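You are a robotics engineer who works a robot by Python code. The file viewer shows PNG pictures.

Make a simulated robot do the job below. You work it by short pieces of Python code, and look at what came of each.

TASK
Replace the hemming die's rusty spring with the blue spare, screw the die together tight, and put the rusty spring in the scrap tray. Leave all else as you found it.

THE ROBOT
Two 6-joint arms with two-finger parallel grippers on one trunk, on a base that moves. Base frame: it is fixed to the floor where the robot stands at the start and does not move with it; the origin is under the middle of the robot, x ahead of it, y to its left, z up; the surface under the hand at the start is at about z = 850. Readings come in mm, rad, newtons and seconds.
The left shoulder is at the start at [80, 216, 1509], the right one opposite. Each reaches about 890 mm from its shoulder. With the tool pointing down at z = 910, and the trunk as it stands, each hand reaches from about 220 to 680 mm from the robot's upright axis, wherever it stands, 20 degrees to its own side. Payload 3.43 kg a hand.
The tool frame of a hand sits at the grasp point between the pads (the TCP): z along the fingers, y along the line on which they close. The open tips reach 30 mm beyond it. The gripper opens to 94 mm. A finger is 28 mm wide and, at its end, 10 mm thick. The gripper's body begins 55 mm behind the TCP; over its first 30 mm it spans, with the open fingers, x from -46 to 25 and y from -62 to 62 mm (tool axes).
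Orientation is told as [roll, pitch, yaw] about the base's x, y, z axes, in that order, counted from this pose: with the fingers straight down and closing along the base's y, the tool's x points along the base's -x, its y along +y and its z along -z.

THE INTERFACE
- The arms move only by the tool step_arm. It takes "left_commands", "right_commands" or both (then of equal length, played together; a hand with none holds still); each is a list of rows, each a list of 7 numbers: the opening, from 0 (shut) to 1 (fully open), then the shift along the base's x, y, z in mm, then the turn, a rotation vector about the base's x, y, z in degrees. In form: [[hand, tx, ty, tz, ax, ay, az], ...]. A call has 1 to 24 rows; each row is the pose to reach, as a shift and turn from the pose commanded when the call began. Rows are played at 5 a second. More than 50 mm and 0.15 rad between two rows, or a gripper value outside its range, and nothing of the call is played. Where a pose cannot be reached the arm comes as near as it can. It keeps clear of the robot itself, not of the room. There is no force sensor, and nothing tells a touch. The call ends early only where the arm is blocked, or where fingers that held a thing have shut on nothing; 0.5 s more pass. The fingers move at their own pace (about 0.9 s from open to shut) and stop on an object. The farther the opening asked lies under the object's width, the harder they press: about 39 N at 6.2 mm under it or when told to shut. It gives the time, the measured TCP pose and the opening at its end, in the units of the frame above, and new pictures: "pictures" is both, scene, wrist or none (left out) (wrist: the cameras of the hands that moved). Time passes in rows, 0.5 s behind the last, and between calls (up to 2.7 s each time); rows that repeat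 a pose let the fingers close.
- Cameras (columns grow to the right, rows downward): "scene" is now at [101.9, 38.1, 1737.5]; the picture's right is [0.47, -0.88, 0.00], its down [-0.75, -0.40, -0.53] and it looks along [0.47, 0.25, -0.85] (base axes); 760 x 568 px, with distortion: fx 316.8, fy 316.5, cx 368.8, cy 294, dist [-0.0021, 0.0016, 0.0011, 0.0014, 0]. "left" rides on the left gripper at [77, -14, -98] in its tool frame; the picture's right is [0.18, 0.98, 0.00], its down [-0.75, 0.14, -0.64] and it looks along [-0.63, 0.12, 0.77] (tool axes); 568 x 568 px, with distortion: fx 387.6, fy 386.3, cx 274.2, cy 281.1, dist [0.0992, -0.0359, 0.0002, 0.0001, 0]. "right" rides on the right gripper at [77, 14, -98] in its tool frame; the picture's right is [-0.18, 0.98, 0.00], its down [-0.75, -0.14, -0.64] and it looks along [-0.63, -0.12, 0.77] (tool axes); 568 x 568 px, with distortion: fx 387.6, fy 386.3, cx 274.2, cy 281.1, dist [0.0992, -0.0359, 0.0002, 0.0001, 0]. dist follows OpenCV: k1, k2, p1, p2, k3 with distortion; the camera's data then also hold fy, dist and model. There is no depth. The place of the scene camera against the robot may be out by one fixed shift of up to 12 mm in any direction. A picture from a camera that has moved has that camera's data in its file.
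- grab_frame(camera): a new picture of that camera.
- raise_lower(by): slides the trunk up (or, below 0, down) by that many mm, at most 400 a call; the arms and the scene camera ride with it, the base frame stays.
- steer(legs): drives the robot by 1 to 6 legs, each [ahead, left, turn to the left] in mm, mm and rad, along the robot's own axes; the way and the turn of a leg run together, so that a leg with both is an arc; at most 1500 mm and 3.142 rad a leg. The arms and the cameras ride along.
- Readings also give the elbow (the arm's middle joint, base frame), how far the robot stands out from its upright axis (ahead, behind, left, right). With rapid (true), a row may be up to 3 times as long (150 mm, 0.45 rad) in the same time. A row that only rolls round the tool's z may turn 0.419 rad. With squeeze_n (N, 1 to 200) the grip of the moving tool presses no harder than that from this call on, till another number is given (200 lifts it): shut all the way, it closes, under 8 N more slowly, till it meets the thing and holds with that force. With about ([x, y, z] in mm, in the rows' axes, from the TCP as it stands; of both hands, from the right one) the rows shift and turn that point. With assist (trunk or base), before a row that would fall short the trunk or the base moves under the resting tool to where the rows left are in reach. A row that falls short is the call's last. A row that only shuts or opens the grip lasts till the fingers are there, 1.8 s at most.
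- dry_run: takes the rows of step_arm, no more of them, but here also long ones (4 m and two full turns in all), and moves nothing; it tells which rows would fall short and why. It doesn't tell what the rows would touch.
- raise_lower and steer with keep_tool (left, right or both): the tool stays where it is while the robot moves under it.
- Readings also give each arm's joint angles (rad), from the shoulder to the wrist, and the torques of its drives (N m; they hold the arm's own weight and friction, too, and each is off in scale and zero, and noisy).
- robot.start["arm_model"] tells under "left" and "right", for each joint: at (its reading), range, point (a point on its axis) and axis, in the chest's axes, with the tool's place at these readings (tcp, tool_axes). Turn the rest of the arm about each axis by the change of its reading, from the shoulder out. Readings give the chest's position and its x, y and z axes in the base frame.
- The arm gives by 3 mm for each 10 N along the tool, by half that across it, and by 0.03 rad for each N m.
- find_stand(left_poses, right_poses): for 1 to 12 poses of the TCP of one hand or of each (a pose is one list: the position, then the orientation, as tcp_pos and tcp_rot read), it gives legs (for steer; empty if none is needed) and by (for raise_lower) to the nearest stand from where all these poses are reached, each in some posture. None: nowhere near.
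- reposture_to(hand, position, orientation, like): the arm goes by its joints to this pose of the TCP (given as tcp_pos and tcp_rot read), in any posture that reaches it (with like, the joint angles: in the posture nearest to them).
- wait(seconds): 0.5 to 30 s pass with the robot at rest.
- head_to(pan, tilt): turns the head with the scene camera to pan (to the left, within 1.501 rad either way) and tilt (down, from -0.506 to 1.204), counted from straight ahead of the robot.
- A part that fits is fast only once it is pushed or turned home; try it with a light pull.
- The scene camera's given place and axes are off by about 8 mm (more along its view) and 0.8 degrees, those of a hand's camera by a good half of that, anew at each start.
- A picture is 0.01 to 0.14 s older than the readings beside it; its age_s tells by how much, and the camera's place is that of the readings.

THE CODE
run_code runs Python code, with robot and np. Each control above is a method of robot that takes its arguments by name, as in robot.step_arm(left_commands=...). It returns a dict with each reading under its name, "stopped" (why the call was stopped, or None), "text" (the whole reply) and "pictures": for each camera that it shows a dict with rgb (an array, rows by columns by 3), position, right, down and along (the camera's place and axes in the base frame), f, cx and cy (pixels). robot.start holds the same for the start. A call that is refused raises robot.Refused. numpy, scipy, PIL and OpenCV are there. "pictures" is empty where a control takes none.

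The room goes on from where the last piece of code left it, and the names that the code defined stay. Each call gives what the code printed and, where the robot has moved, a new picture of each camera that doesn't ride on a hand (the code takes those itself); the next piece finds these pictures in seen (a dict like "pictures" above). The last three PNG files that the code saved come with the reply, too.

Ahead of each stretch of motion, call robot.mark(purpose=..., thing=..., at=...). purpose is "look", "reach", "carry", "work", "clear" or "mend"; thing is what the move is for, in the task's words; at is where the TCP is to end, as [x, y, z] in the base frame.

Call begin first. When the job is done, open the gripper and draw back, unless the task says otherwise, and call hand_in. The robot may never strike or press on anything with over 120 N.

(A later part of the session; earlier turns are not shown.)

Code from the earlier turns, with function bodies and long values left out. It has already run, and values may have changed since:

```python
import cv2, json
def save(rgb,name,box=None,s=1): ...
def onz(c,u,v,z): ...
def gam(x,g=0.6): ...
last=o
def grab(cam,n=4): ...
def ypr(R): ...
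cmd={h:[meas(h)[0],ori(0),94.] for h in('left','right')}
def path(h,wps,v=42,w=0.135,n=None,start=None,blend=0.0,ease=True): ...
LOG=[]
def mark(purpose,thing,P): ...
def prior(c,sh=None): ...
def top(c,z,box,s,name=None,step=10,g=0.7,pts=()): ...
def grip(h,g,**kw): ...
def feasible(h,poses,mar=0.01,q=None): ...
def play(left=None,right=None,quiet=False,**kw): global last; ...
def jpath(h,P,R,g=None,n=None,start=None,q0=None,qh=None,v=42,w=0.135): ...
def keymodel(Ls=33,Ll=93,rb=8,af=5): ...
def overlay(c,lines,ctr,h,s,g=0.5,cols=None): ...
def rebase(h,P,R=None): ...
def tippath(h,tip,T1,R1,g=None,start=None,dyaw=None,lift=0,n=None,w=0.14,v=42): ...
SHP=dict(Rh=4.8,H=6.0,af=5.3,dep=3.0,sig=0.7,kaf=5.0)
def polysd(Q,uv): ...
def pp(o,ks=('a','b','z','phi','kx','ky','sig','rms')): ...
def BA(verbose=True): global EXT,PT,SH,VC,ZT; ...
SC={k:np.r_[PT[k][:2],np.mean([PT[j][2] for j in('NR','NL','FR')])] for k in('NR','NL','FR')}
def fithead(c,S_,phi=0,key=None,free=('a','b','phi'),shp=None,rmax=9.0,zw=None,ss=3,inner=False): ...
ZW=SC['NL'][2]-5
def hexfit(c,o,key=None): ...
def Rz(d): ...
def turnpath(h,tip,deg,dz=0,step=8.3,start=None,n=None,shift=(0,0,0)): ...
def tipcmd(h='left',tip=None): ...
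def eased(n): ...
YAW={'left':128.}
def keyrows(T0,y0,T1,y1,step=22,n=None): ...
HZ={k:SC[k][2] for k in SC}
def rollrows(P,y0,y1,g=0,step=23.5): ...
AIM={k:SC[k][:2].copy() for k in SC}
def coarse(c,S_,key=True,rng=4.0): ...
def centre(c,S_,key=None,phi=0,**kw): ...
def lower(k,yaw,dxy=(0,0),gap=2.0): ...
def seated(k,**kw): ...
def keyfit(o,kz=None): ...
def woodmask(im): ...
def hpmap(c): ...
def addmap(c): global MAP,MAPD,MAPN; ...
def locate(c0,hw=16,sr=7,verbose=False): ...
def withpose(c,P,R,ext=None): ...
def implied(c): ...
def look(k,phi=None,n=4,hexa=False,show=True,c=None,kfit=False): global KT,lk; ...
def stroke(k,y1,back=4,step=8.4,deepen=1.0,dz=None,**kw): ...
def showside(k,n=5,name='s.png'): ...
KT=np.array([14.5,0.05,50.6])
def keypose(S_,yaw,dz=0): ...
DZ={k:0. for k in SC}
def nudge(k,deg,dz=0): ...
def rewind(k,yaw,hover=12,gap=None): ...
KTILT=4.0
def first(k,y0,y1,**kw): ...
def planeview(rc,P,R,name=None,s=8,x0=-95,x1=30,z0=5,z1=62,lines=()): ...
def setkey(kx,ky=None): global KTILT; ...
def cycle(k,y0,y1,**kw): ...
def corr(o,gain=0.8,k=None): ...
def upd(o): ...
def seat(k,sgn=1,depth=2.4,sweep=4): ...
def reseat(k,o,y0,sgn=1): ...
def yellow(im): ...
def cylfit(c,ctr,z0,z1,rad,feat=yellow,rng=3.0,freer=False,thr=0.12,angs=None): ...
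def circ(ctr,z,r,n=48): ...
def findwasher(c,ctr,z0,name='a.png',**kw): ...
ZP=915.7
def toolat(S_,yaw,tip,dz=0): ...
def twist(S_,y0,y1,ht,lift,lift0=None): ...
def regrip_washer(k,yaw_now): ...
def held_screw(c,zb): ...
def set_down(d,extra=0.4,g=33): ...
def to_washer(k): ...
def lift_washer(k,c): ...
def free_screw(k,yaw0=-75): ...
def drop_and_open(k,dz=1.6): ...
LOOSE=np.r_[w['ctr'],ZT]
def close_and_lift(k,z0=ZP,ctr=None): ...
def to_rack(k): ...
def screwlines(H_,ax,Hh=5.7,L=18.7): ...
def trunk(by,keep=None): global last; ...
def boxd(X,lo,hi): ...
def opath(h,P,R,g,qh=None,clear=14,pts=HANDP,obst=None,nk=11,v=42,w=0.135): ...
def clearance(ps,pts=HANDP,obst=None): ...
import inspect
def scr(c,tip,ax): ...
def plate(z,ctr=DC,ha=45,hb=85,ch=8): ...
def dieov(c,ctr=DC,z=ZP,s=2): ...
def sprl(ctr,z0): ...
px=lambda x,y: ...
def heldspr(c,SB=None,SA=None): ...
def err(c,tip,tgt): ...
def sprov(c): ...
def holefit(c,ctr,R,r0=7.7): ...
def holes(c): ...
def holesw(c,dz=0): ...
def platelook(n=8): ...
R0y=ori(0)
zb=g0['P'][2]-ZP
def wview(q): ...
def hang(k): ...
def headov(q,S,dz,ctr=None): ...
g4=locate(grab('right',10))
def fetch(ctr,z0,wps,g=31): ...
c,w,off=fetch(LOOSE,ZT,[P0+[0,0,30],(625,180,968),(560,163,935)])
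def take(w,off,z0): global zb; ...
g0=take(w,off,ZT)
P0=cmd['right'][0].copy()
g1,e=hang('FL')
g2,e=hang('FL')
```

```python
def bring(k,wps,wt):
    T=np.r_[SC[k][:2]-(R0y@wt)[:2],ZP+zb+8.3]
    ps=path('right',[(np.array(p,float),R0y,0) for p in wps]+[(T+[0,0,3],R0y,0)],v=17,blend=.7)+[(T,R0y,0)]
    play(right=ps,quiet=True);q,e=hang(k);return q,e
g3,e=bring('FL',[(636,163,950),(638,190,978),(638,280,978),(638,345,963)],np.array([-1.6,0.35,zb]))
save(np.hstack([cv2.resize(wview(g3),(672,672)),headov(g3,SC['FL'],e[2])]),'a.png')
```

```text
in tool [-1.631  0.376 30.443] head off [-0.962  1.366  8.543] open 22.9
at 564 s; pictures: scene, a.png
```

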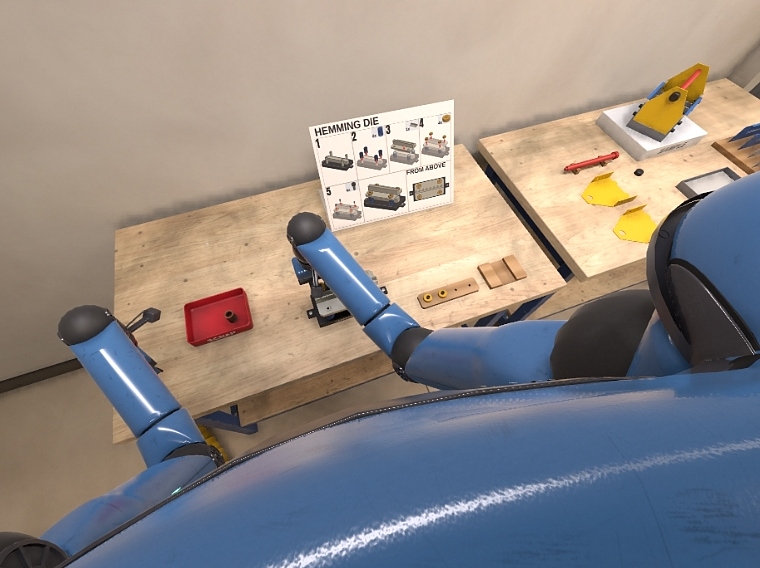

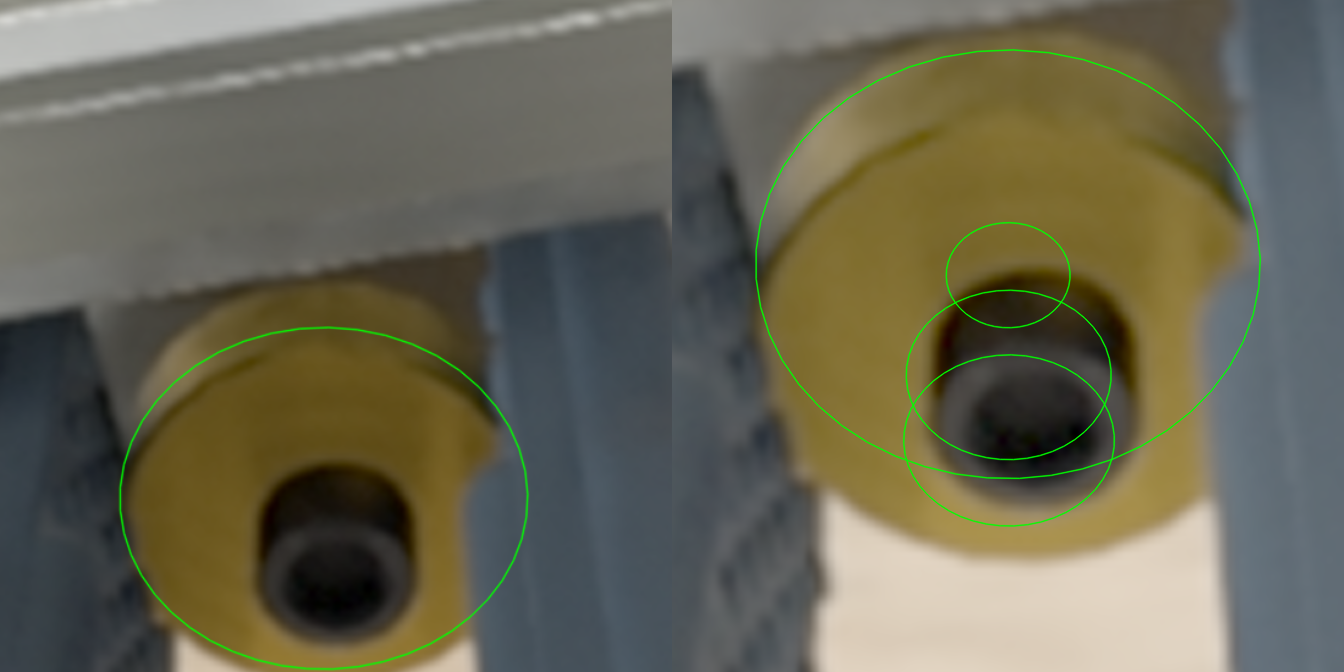

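```python
def place(k,e):
    P0=cmd['right'][0].copy();dz=e[2]-6.2
    play(right=[(P0-[e[0],e[1]*1.1,z],R0y,0) for z in(dz*.45,dz)],quiet=True)
    q,e=hang(k);ims=[headov(q,SC[k],e[2])];ok=np.hypot(*e[:2])<0.75
    if ok:
        P0=cmd['right'][0].copy();play(right=[(P0-[e[0]*.7,e[1]*.7,z],R0y,0) for z in(.5,1.5,3,4.5,e[2]-.2,e[2]+.5)],quiet=True)
        q=locate(grab('right',6));h=q['P'][2]-ZP-zb;print('washer over plate',h);assert h<0.8
        mark('clear','washer and screw',cmd['right'][0]+[0,0,30]);grip('right',31,quiet=True)
        q=locate(grab('right',10));ims.append(headov(q,SC[k],5));SETP[k]=q
    save(np.hstack(ims),'a.png');return ok,e
SETP={'FR':g4};zb+=0.3
g3,e=hang('FL');ok,e=place('FL',e)
```

```text
in tool [-1.843  0.34  30.743] head off [-0.762  1.327  8.27 ] open 22.9
in tool [-1.849  0.405 30.743] head off [ 0.159 -0.287  6.477] open 22.9
washer over plate 0.34632229341373133
at 567 s; pictures: scene, a.png
```

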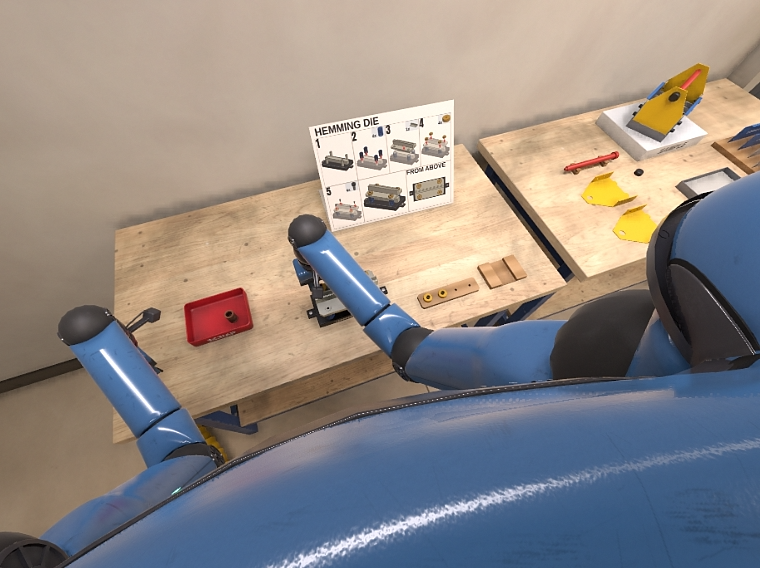

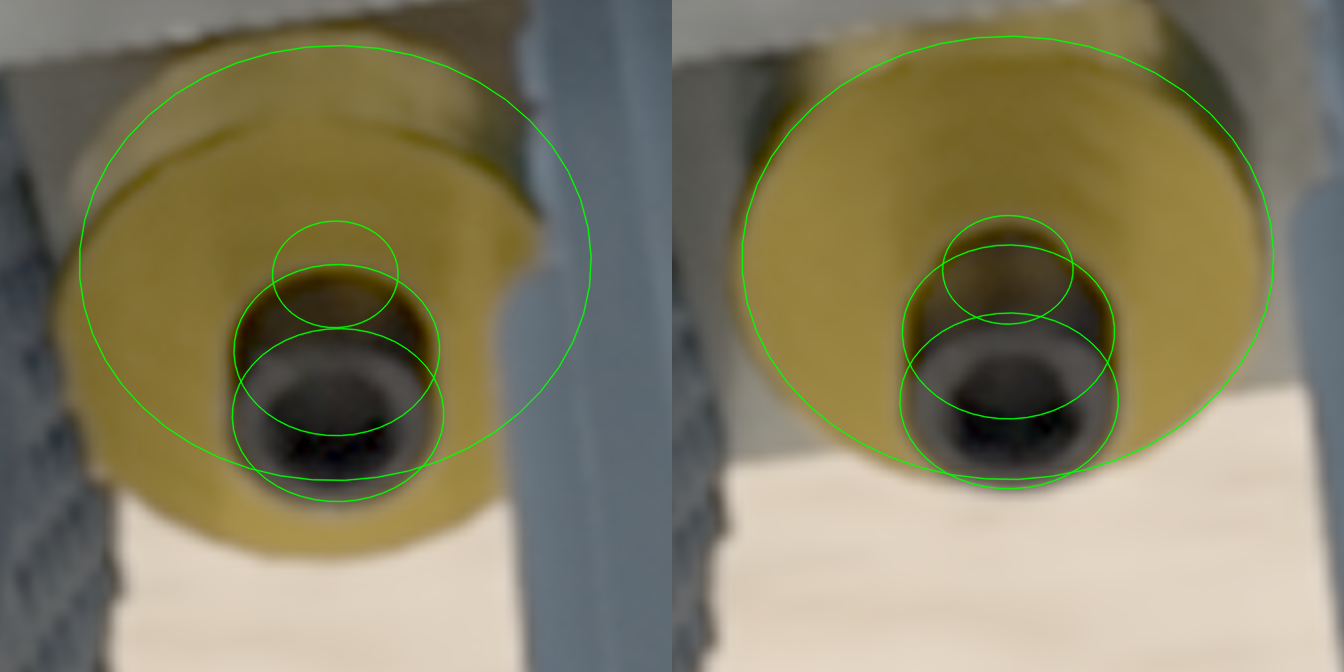

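```python
P0=cmd['right'][0].copy()
c,w,off=fetch(np.array([540.1,87.9]),859.9,[P0+[0,0,32],(628,200,978),(555,100,945)])
assert np.linalg.norm(w['ctr']-[540.1,87.9])<2 and w['n']>30
g0=take(w,off,859.9)
mark('carry','washer and screw',np.r_[SC['NL'][:2],946.2])
P0=cmd['right'][0].copy();play(right=[(P0+[0,0,z],R0y,0) for z in(1.5,4,7,10,12)],quiet=True)
g1,e=hang('NL');save(np.hstack([wview(g0),wview(g1)]),'a.png')
```

```text
off [-2.438 -1.63  -0.726]
washer [539.767  88.046] r 12.08 n 84 mad 0.07
grip [1.109 1.072] 30.202334740659353 24.6
in tool [ 1.458 -0.786 30.202] head off [ -40.132 -272.291  -43.562] open 24.5
at 574 s; pictures: scene, b.png, a.png
```

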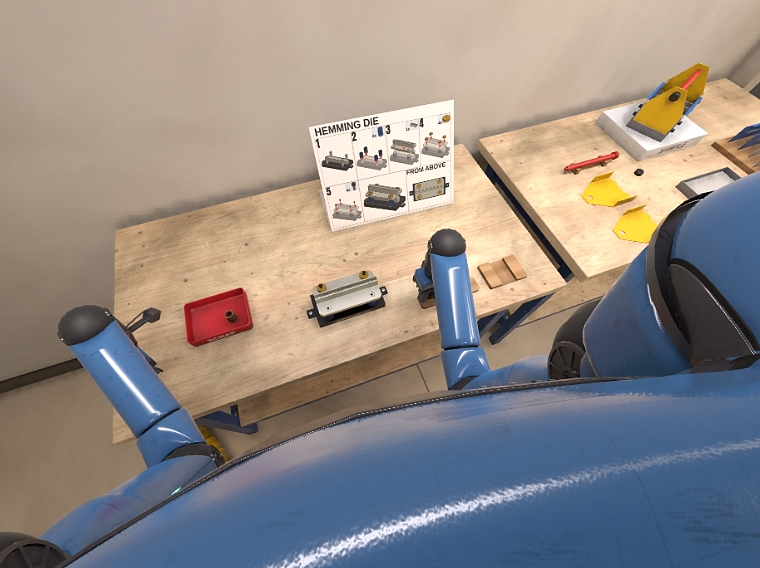

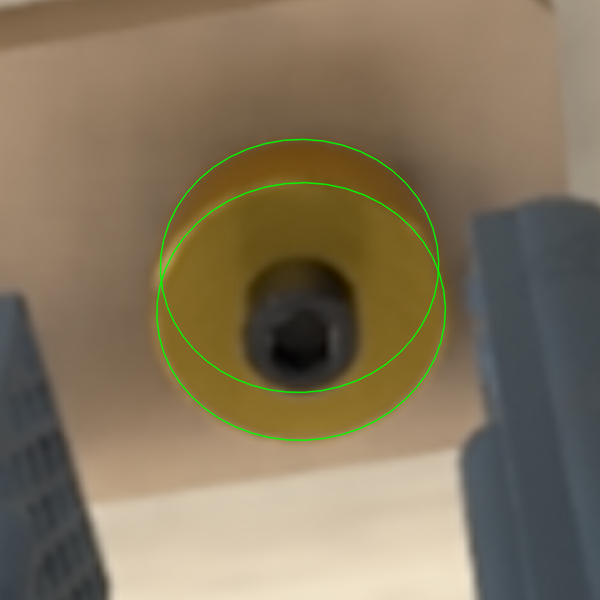

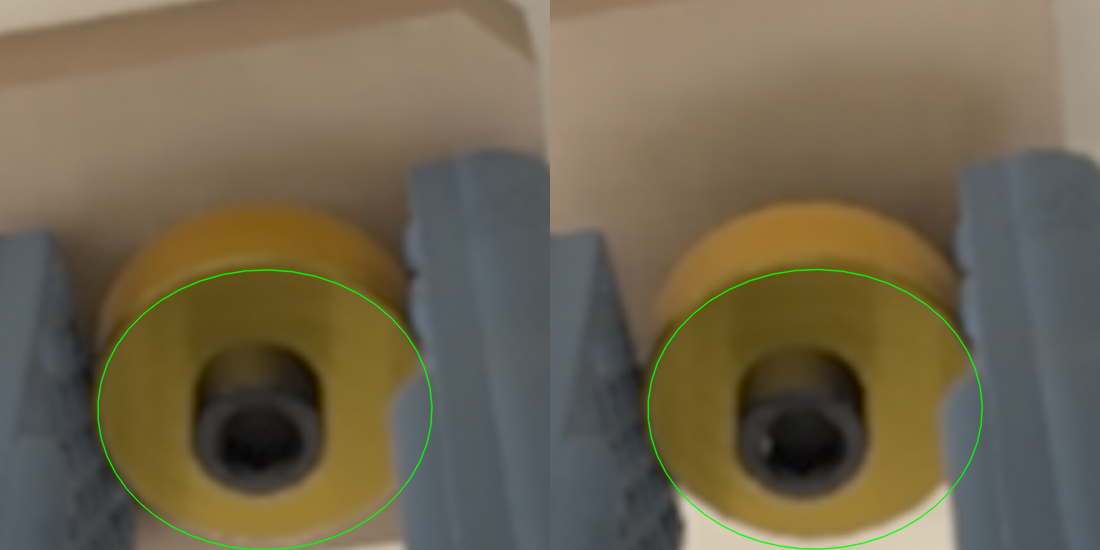

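```python
zb=30.6
g3,e=bring('NL',[(548,125,912),(568,172,957),(579,215,961),(580,340,959)],np.array([1.2,-0.8,zb]))
save(np.hstack([wview(g1),wview(g3)]),'b.png')
assert np.hypot(*e[:2])<3 and last['right_opening']>22
ok,e=place('NL',e)
```

```text
in tool [ 1.144 -0.823 30.6  ] head off [-0.029  0.847  8.098] open 24.5
in tool [ 1.14  -0.815 30.6  ] head off [-0.097 -0.149  6.569] open 24.5
washer over plate 0.4877944358484214
at 582 s; pictures: scene, b.png, a.png
```

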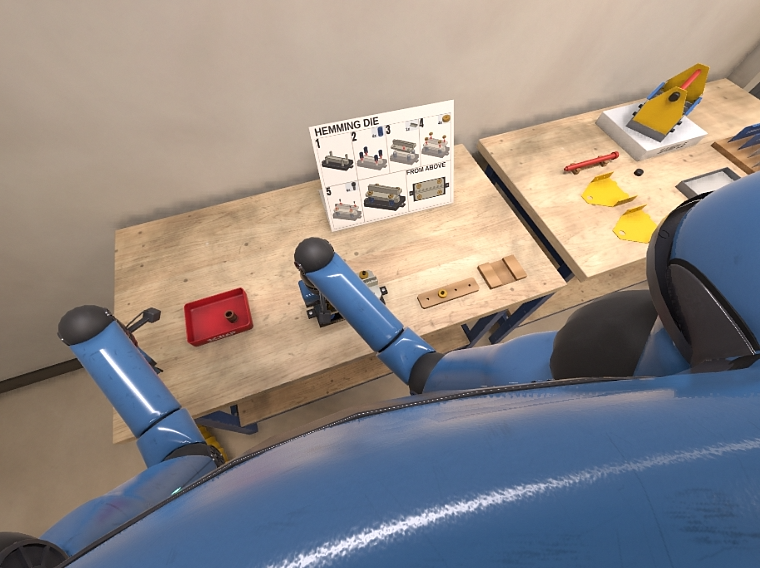

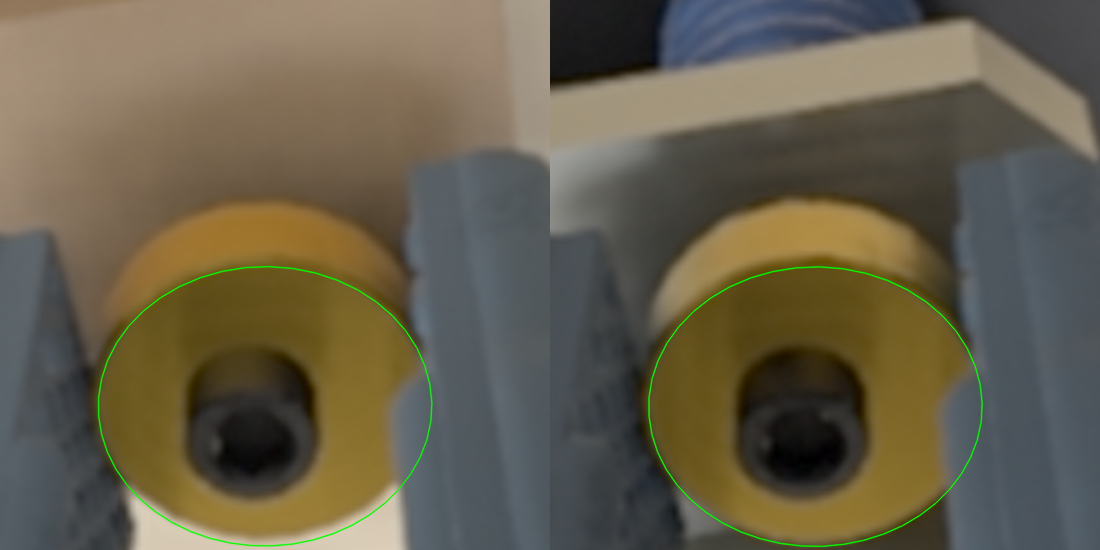

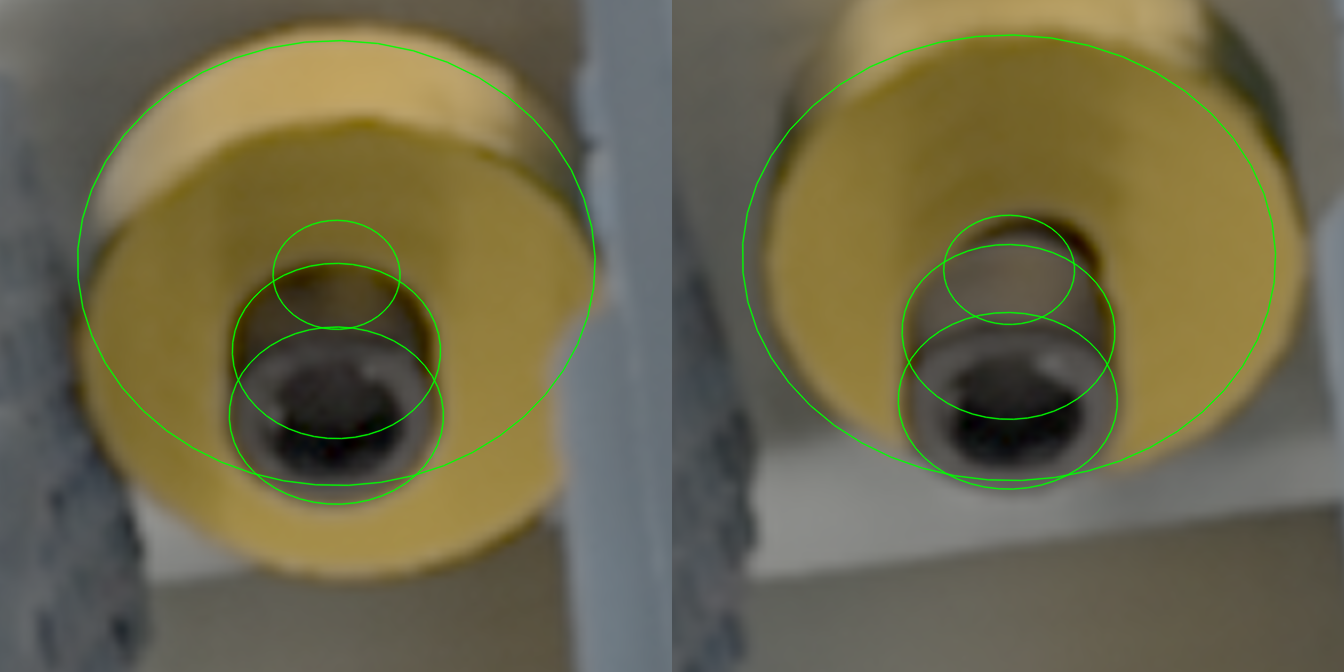

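```python
P0=cmd['right'][0].copy()
c,w,off=fetch(np.array([537.7,43.3]),859.9,[P0+[0,0,30],(578,300,970),(570,170,962),(541,55,936)])
assert np.linalg.norm(w['ctr']-[537.7,43.3])<2 and w['n']>30
g0=take(w,off*[.5,.5,1],860.1)
mark('carry','washer and screw',np.r_[SC['NR'][:2],946.2])
P0=cmd['right'][0].copy();play(right=[(P0+[0,0,z],R0y,0) for z in(1.5,4,7,10,12)],quiet=True)
g1,e=hang('NR');save(np.hstack([wview(g0),wview(g1)]),'a.png')
```

```text
off [-1.603  0.98   0.67 ]
washer [537.766  43.161] r 12.06 n 85 mad 0.08
grip [-0.276  0.3  ] 29.585076305583357 24.5
in tool [-0.282  0.824 29.585] head off [ -41.141 -198.302  -44.322] open 24.5
at 589 s; pictures: scene, b.png, a.png
```

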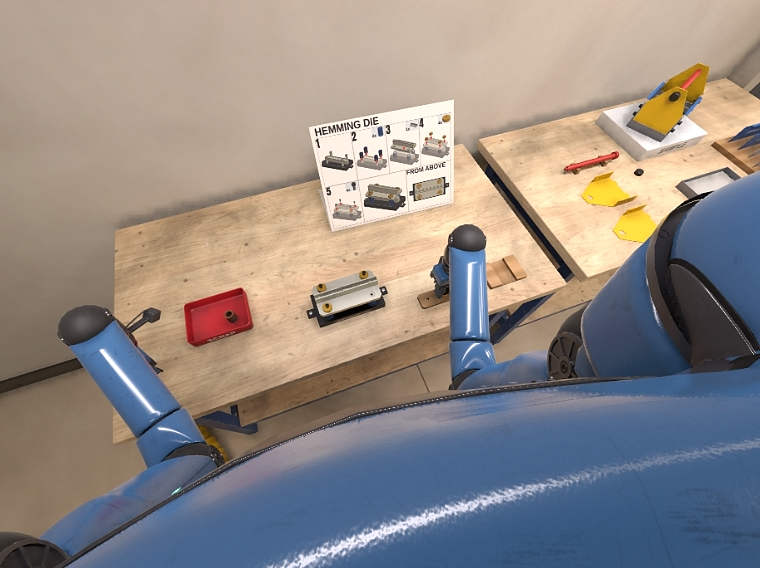

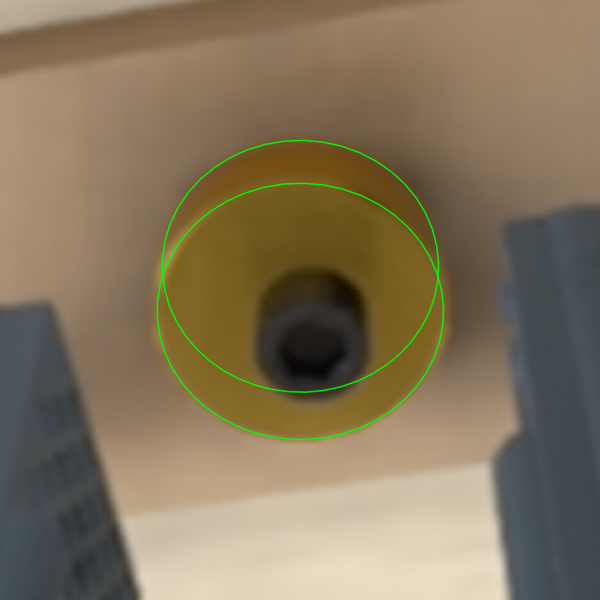

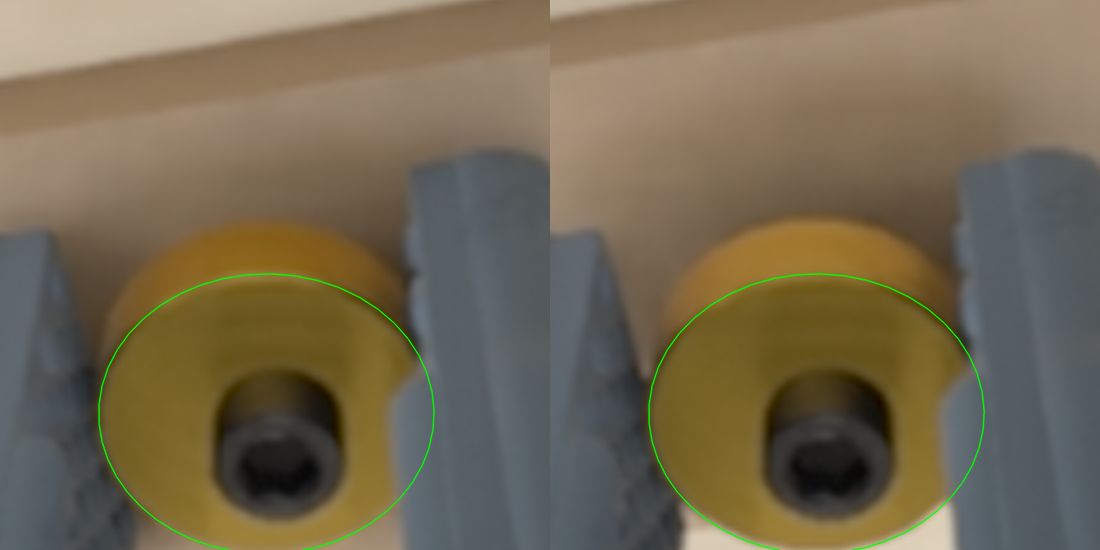

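```python
zb=30.5
g3,e=bring('NR',[(548,115,910),(568,170,957),(578,222,960)],np.array([-0.9,0.8,zb]))
save(np.hstack([wview(g1),wview(g3)]),'b.png')
assert np.hypot(*e[:2])<3 and last['right_opening']>22
ok,e=place('NR',e)
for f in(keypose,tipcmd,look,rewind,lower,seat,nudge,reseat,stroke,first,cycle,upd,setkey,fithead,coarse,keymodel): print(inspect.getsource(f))
print(HZ,AIM,DZ,YAW,KT,KTILT)
```

```text
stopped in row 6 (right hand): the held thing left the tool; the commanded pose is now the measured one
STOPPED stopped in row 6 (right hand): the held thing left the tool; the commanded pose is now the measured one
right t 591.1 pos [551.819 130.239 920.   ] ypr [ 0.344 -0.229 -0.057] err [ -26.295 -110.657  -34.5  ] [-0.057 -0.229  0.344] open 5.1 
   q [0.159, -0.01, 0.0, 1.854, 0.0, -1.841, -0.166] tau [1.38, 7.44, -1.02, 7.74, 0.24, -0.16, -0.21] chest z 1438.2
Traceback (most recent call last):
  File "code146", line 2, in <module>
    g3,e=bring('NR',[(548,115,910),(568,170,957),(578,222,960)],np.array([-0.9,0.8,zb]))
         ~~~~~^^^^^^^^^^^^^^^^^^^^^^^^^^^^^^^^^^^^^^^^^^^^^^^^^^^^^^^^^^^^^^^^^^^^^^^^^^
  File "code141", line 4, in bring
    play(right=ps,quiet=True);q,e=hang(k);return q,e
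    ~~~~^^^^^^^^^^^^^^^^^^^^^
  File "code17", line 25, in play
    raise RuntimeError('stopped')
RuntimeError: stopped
at 591 s; pictures: scene
```

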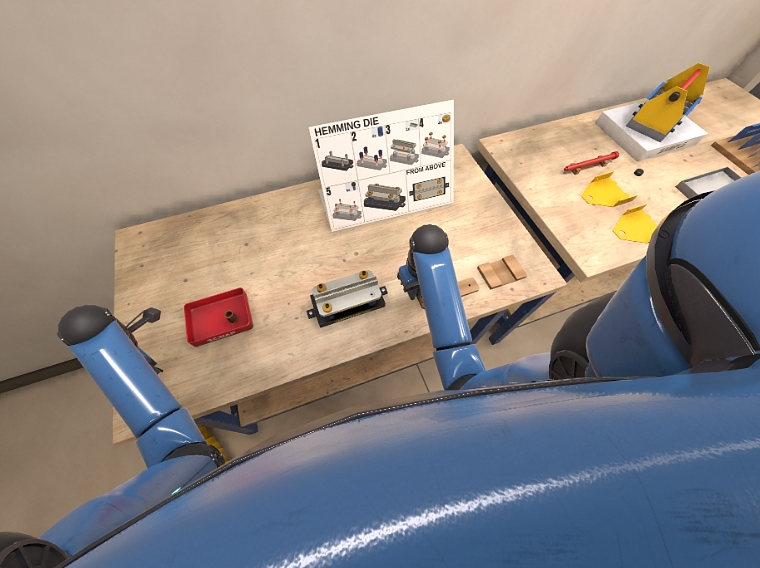

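```python
c=locate(grab('right',6),verbose=True);cM0=c;save(gam(c['rgb'],.8),'a.png',(0,0,568,400),2.5)
s=grab('scene',8);save(s['rgb'],'b.png',(350,230,530,360),6);print(cmd['right'][0],ypr(cmd['right'][1]),cmd['right'][2])
```

```text
locate n 88 rms 0.77 [-0.343 -0.659  0.316  0.01   0.138  0.043] sd [0.064 0.064 0.098 0.032 0.054 0.017]
[551.819 130.239 920.   ] [ 0.344 -0.229 -0.057] 0
at 591 s; pictures: a.png, b.png
```

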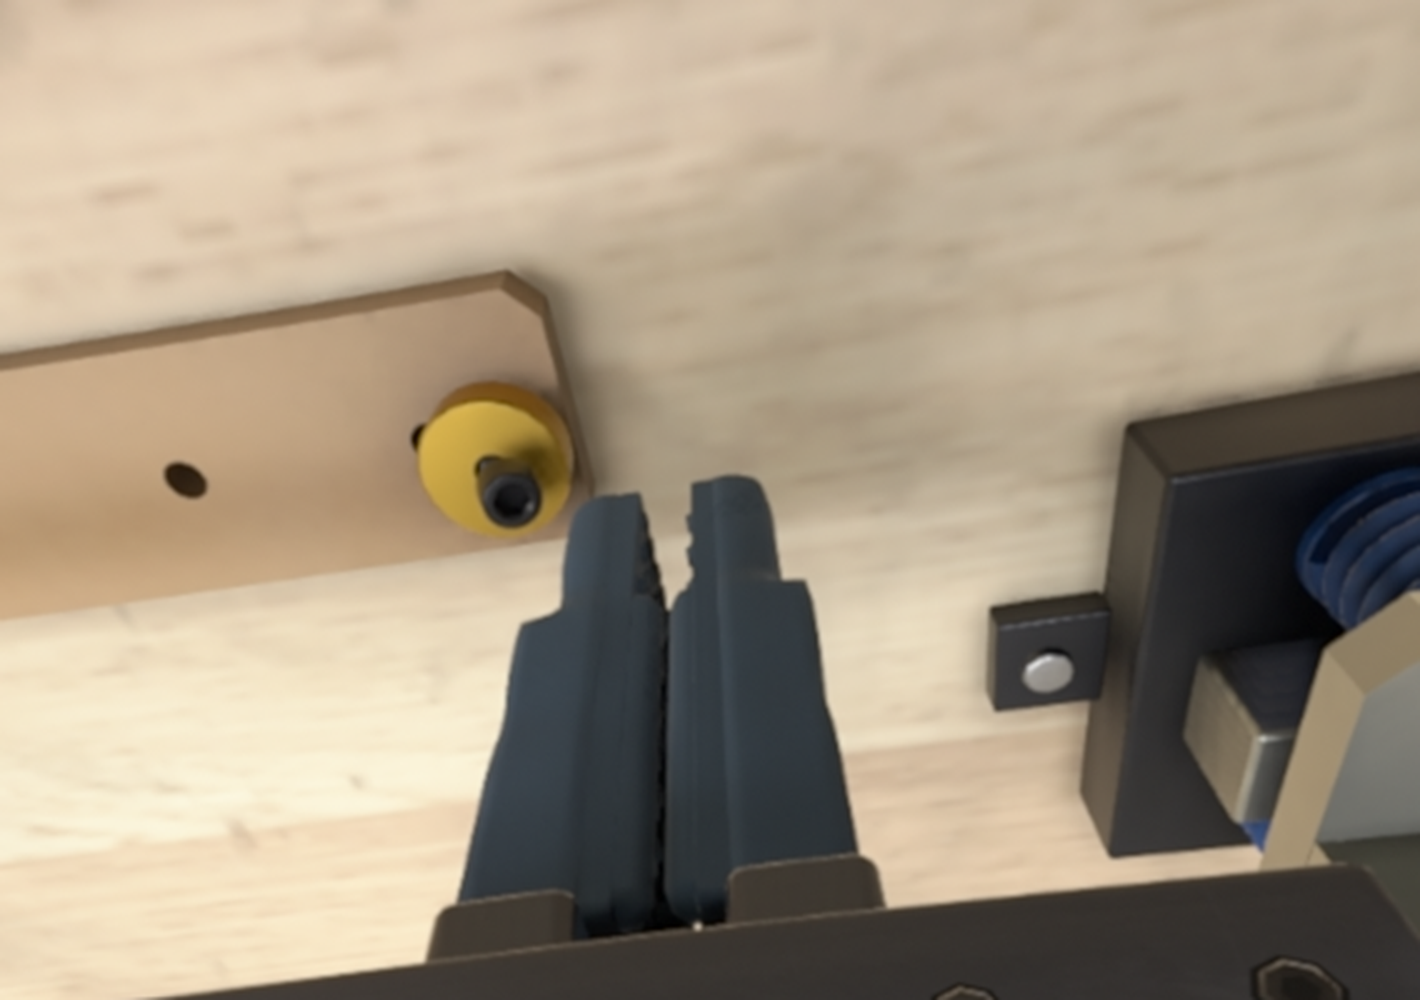

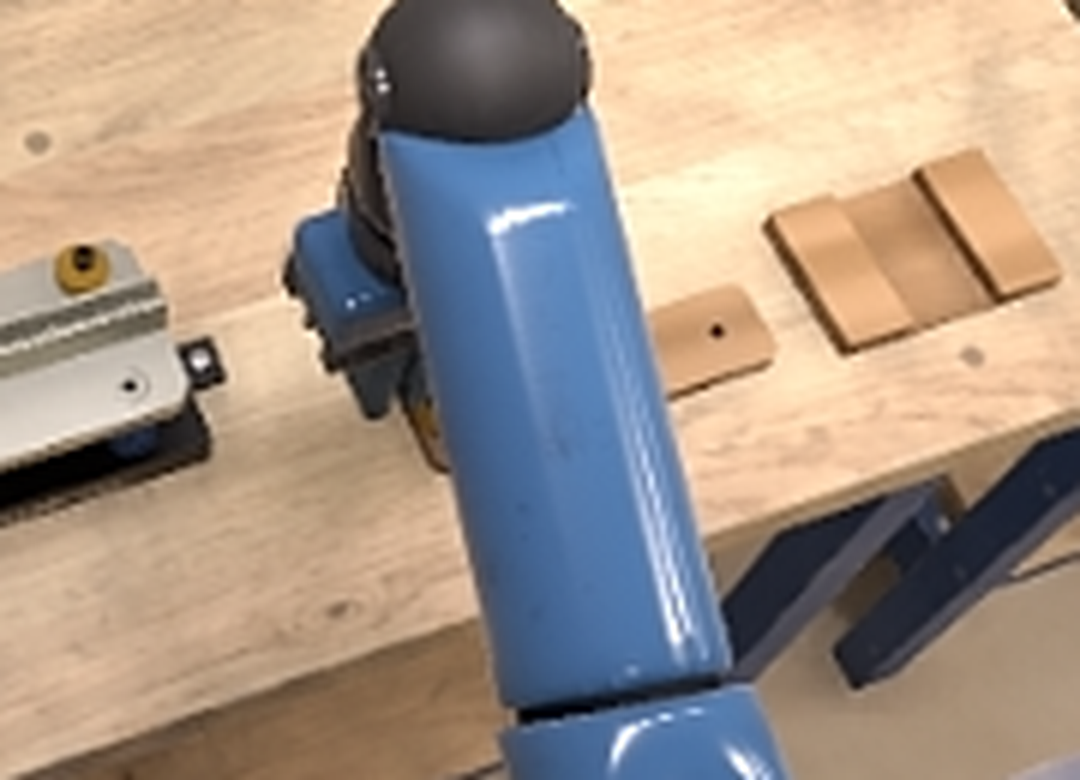

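```python
w=findwasher(c,onz(c,495/2.5,468/2.5,867.9),859.9,None)
mark('mend','washer and screw',np.r_[w['ctr'][:2],890])
play(right=path('right',[(np.r_[w['ctr'][:2],917],R0y,32)],v=10),quiet=True,squeeze_n=200)
c=locate(grab('right',6));off=c['P']-cmd['right'][0];print('off',off,last['right_opening']);w=findwasher(c,w['ctr'],859.9,'b.png')
assert last['right_opening']>29
GW=np.r_[w['ctr'][:2]-off[:2]*.5,859.9+30.0-off[2]*.5]
play(right=path('right',[(GW,R0y,32)],v=9),quiet=True)
grip('right',19.5)
g0=locate(grab('right',6));print(g0['P'][:2]-w['ctr'][:2],g0['P'][2]-859.9);save(wview(g0),'a.png')
```

```text
washer [542.11   99.095] r 12.29 n 60 mad 0.16
off [ 0.491 -1.333 -0.23 ] 32.4
washer [541.841  99.017] r 12.13 n 58 mad 0.11
right t 594.5 pos [541.741  98.95  892.   ] ypr [-0.229 -0.115  0.115] err [ 0.146 -0.734  1.985] [ 0.114 -0.115 -0.229] open 23.4 
   q [0.253, -0.028, 0.0, 1.78, 0.002, -1.751, -0.25] tau [1.35, 6.68, -0.99, 7.63, 0.15, -0.17, -0.17] chest z 1438.2
[-0.032 -0.355] 31.14399650145674
at 595 s; pictures: scene, b.png, a.png
```

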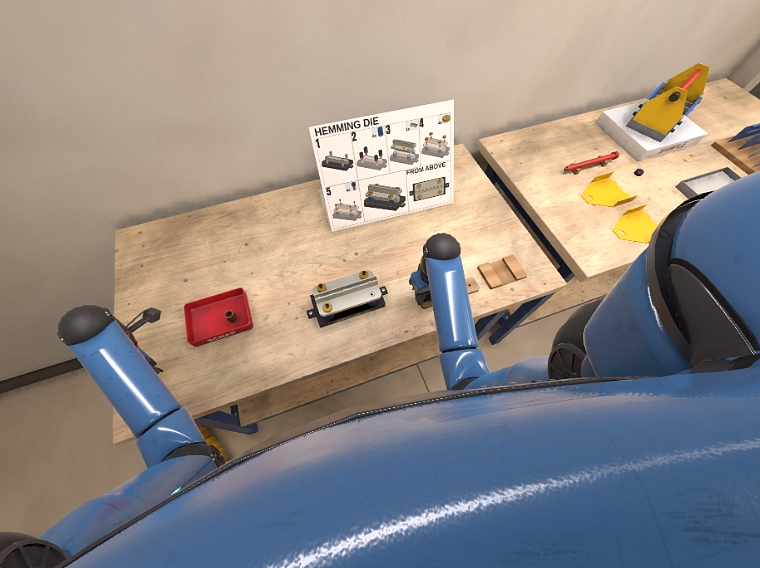

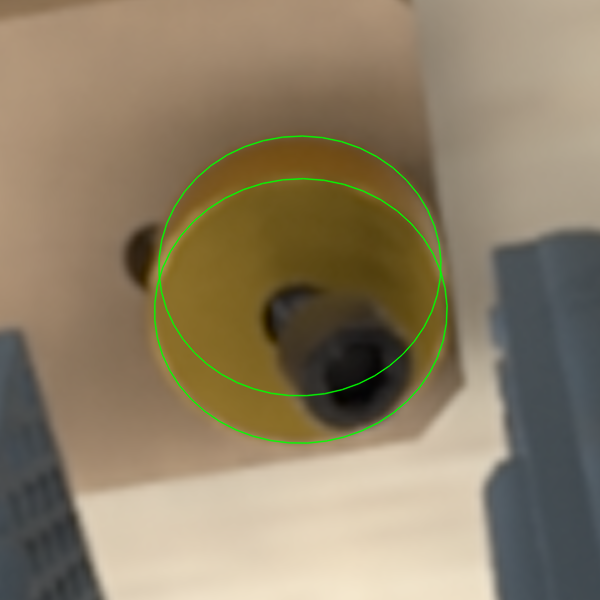

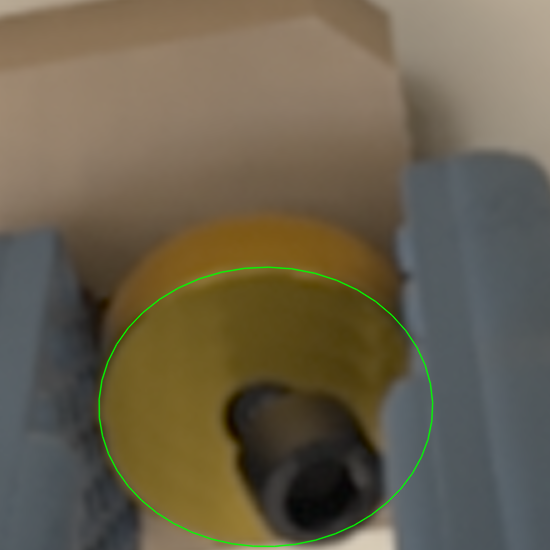

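```python
for o,cm in LOG:
    if o['time_s']>570 and cm['right'][0][2]<895:
        q=dict(g0);q['rd']=o;q['cmd']=cm['right'][:2]
        try: pz=prior(q)[0]
        except Exception as ex: pz=ex
        print(round(o['time_s'],1),np.round(cm['right'][0],1),pz,o['right_tcp_pos'][2],o['chest position'][2],o['right_opening'],o['right_joint torques'])
g0=locate(grab('right',10),verbose=True);print(g0['P'])
```

```text
571.2 [541.5  89.2 890.2] [540.783  94.148 891.06 ] 891.4 1438.2 30.8 [1.34, 5.65, -1.05, 8.03, 0.14, -0.19, -0.23]
572.7 [541.5  89.2 890.2] [540.832  94.161 891.11 ] 891.5 1438.2 24.6 [1.28, 6.74, -0.88, 7.61, 0.12, 0.01, -0.18]
586.2 [538.3  42.8 889.7] [539.231  70.941 890.16 ] 889.6 1438.2 27.9 [1.4, 6.36, -1.12, 6.88, 0.28, -0.16, -0.19]
587.8 [538.3  42.8 889.7] [539.267  71.002 890.16 ] 889.6 1438.2 24.5 [0.92, 6.73, -0.99, 7.3, 0.11, -0.03, -0.18]
593.5 [541.6  99.7 890. ] [541.322  98.787 891.21 ] 891.7 1438.2 32.4 [0.98, 6.15, -0.78, 7.83, 0.06, 0.02, -0.19]
594.5 [541.6  99.7 890. ] [541.467  98.825 891.36 ] 892.0 1438.2 23.4 [1.35, 6.68, -0.99, 7.63, 0.15, -0.17, -0.17]
locate n 45 rms 0.78 [ 0.343 -0.165 -0.322  0.001  0.112  0.095] sd [0.046 0.05  0.074 0.035 0.06  0.022]
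[541.81   98.66  891.038]
at 595 s; pictures: none, as the robot has not moved
```

```python
P0=cmd['right'][0]-[0,0,1.3]
play(right=[(cmd['right'][0],R0y,27),(P0,R0y,27),(P0,R0y,19.5)],quiet=True)
g0=locate(grab('right',6));print(g0['P'][2]-859.9,last['right_opening']);zb=max(g0['P'][2]-859.8,30.5)
assert 21.5<last['right_opening']<24.8
mark('carry','washer and screw',np.r_[SC['NR'][:2],946.2])
play(right=[(P0+[0,0,z],R0y,19.5) for z in(1.5,4,7,10,12)],quiet=True)
g1,e=hang('NR');save(np.hstack([wview(g0),wview(g1)]),'a.png')
```

```text
29.969412817850525 23.3
in tool [-0.954  0.28  30.5  ] head off [ -36.195 -142.554  -44.611] open 23.3
at 597 s; pictures: scene, a.png
```

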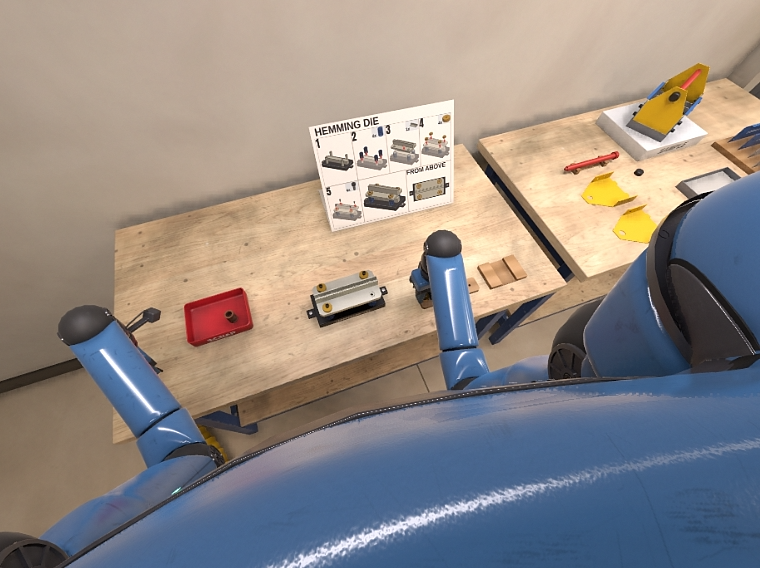

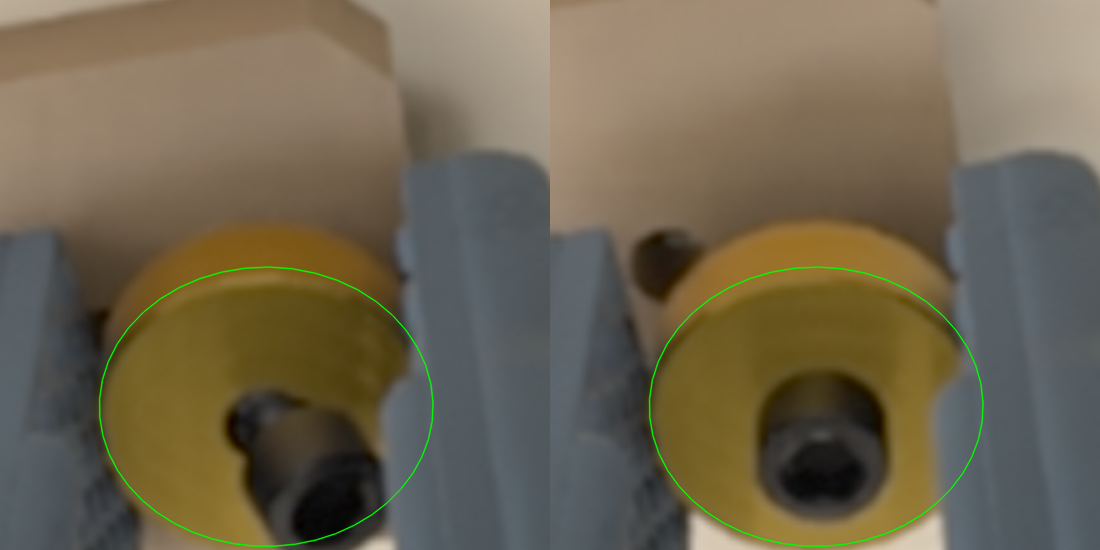

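```python
def bring(k,wps,wt):
    g=cmd['right'][2];T=np.r_[SC[k][:2]-(R0y@wt)[:2],ZP+zb+8.0]
    ps=path('right',[(np.array(p,float),R0y,g) for p in wps]+[(T+[0,0,3],R0y,g)],v=15,blend=.7)+[(T,R0y,g)]
    play(right=ps,quiet=True);q,e=hang(k);return q,e
def place(k,e):
    g=cmd['right'][2];P0=cmd['right'][0].copy();dz=e[2]-6.2
    play(right=[(P0-[e[0],e[1]*1.1,z],R0y,g) for z in(dz*.45,dz)],quiet=True)
    q,e=hang(k);ims=[headov(q,SC[k],e[2])];ok=np.hypot(*e[:2])<0.75
    if ok:
        P0=cmd['right'][0].copy();play(right=[(P0-[e[0]*.7,e[1]*.7,z],R0y,g) for z in(.5,1.5,3,4.5,e[2]-.2,e[2]+.6)],quiet=True)
        q=locate(grab('right',6));h=q['P'][2]-ZP-zb;print('washer over plate',h);assert h<0.8
        mark('clear','washer and screw',cmd['right'][0]+[0,0,30]);grip('right',31,quiet=True)
        q=locate(grab('right',10));ims.append(headov(q,SC[k],5));SETP[k]=q
    save(np.hstack(ims),'a.png');return ok,e
g3,e=bring('NR',[(549,128,910),(568,170,957),(578,222,959)],np.array([-0.95,0.3,zb]))
save(np.hstack([wview(g1),wview(g3)]),'b.png')
assert np.hypot(*e[:2])<3 and last['right_opening']>22
ok,e=place('NR',e)
```

```text
in tool [-1.004  0.294 30.5  ] head off [ 0.104 -0.304  8.602] open 23.3
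in tool [-0.409  0.899 30.5  ] head off [-0.203  0.061  5.402] open 22.4
washer over plate 0.9349665021564988
Traceback (most recent call last):
  File "code151", line 18, in <module>
    ok,e=place('NR',e)
         ~~~~~^^^^^^^^
  File "code151", line 11, in place
    q=locate(grab('right',6));h=q['P'][2]-ZP-zb;print('washer over plate',h);assert h<0.8
                                                                                    ^^^^^
AssertionError
at 603 s; pictures: scene, b.png
```

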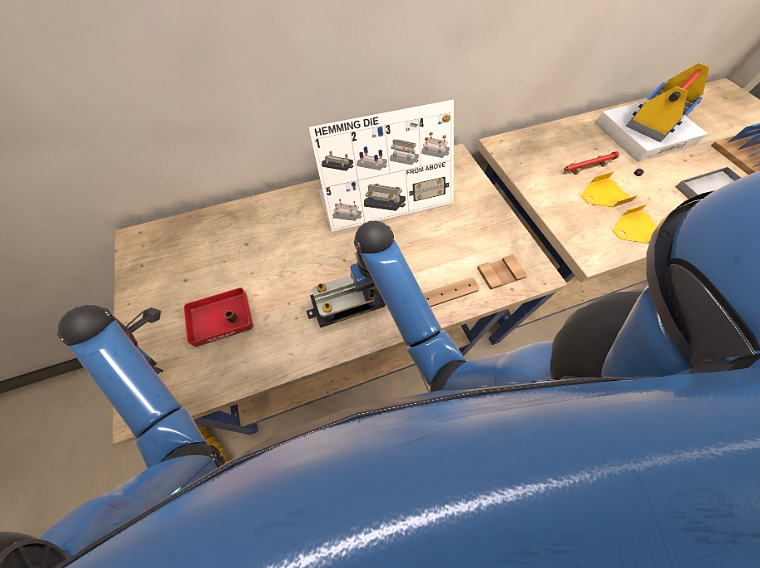

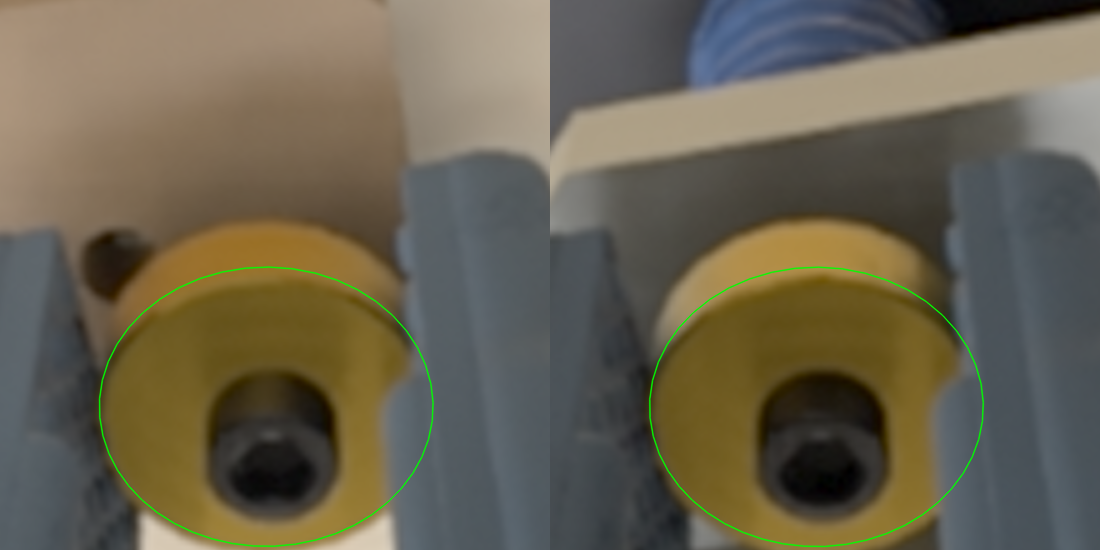

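```python
q=locate(grab('right',10),verbose=True);print(q['P'],cmd['right'][0],last['right_opening'],last['right_joint torques'])
save(np.hstack([cv2.resize(wview(q),(672,672)),headov(q,SC['NR'],5)]),'a.png')
```

```text
locate n 107 rms 0.5 [ 0.009  0.202  0.389 -0.04  -0.019 -0.024] sd [0.094 0.112 0.154 0.062 0.052 0.013]
[578.22  241.303 947.135] [578.102 241.687 945.795] 22.5 [1.49, 7.75, -1.03, 7.6, 0.2, -0.03, -0.23]
at 603 s; pictures: a.png
```

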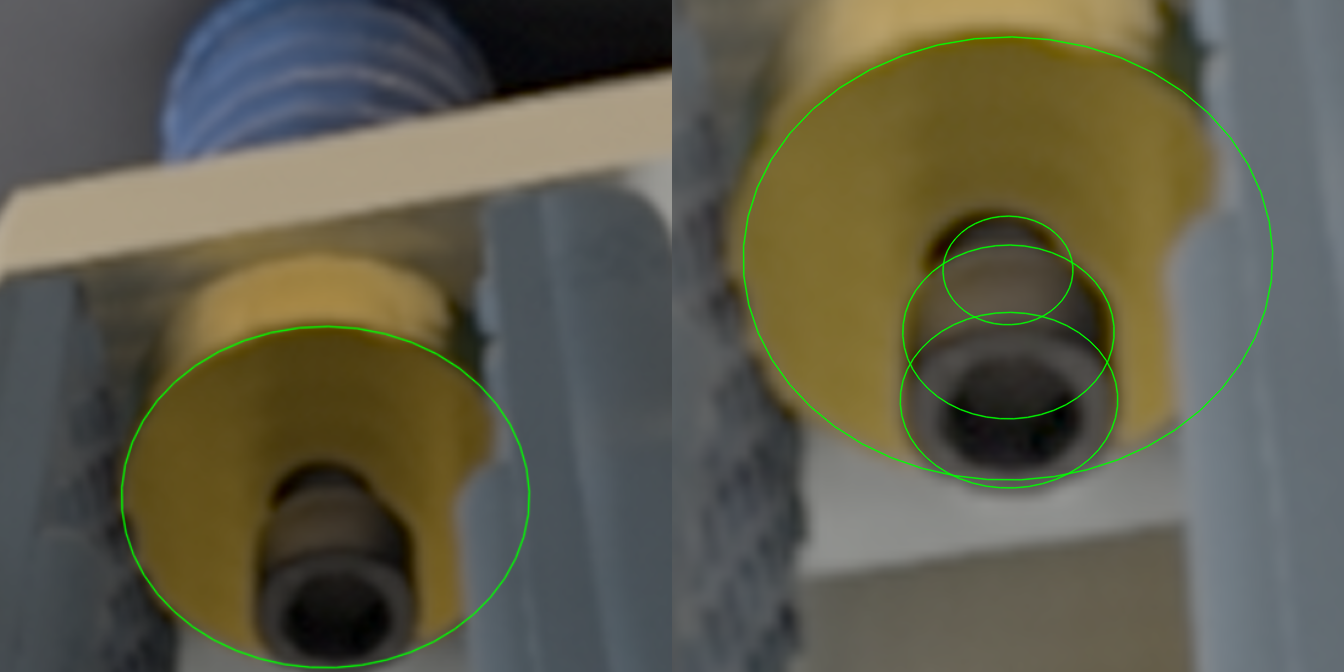

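```python
mark('clear','washer and screw',cmd['right'][0]+[0,0,70]);grip('right',32,quiet=True)
q=locate(grab('right',12));SETP['NR']=q
trunk(last['trunk travel left (down, up)'][1])
c=locate(grab('right',12),verbose=True);cT0=c
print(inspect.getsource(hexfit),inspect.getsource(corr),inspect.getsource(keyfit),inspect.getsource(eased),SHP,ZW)
ims=[]
for k in('NR','NL','FR','FL'):
    row=[]
    for q in(SETP[k],cT0):
        S=SC[k];row.append(top(q,S[2]+5,(S[0]-7,S[0]+7.01,S[1]-7,S[1]+7.01),30,step=1000,g=0.4,pts=[(S[0],S[1],4.75)]))
    ims.append(np.vstack(row))
save(np.hstack(ims),'a.png');save(c['rgb'],'b.png',None,1.5)
```

```text
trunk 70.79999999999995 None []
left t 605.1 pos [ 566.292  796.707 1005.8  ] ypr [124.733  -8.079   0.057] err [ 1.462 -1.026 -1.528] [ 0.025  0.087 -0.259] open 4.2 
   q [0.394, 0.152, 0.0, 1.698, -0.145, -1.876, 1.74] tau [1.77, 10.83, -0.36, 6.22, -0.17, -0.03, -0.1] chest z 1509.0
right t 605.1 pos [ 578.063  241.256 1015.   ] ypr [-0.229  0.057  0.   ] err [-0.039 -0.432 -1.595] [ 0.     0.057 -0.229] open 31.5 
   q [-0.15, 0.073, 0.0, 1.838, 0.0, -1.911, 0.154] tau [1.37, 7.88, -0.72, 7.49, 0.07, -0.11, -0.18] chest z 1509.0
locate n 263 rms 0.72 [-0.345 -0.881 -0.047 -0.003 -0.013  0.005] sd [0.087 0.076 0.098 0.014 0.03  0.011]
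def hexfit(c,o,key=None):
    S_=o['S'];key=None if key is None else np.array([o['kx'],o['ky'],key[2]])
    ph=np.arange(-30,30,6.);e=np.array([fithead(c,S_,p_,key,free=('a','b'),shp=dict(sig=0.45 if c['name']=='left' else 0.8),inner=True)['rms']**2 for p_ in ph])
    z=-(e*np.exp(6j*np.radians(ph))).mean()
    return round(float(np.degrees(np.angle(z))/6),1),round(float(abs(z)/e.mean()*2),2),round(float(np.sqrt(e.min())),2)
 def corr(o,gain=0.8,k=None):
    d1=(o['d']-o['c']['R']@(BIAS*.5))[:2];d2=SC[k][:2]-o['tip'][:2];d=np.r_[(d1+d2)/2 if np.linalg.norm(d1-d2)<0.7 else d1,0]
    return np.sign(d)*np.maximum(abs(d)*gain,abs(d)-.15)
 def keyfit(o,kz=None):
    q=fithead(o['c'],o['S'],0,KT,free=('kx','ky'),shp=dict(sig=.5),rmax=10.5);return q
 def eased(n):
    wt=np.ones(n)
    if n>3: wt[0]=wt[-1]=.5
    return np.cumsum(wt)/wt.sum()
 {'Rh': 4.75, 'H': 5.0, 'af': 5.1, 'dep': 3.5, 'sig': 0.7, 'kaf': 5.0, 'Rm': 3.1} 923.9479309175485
at 605 s; pictures: scene, a.png, b.png
```

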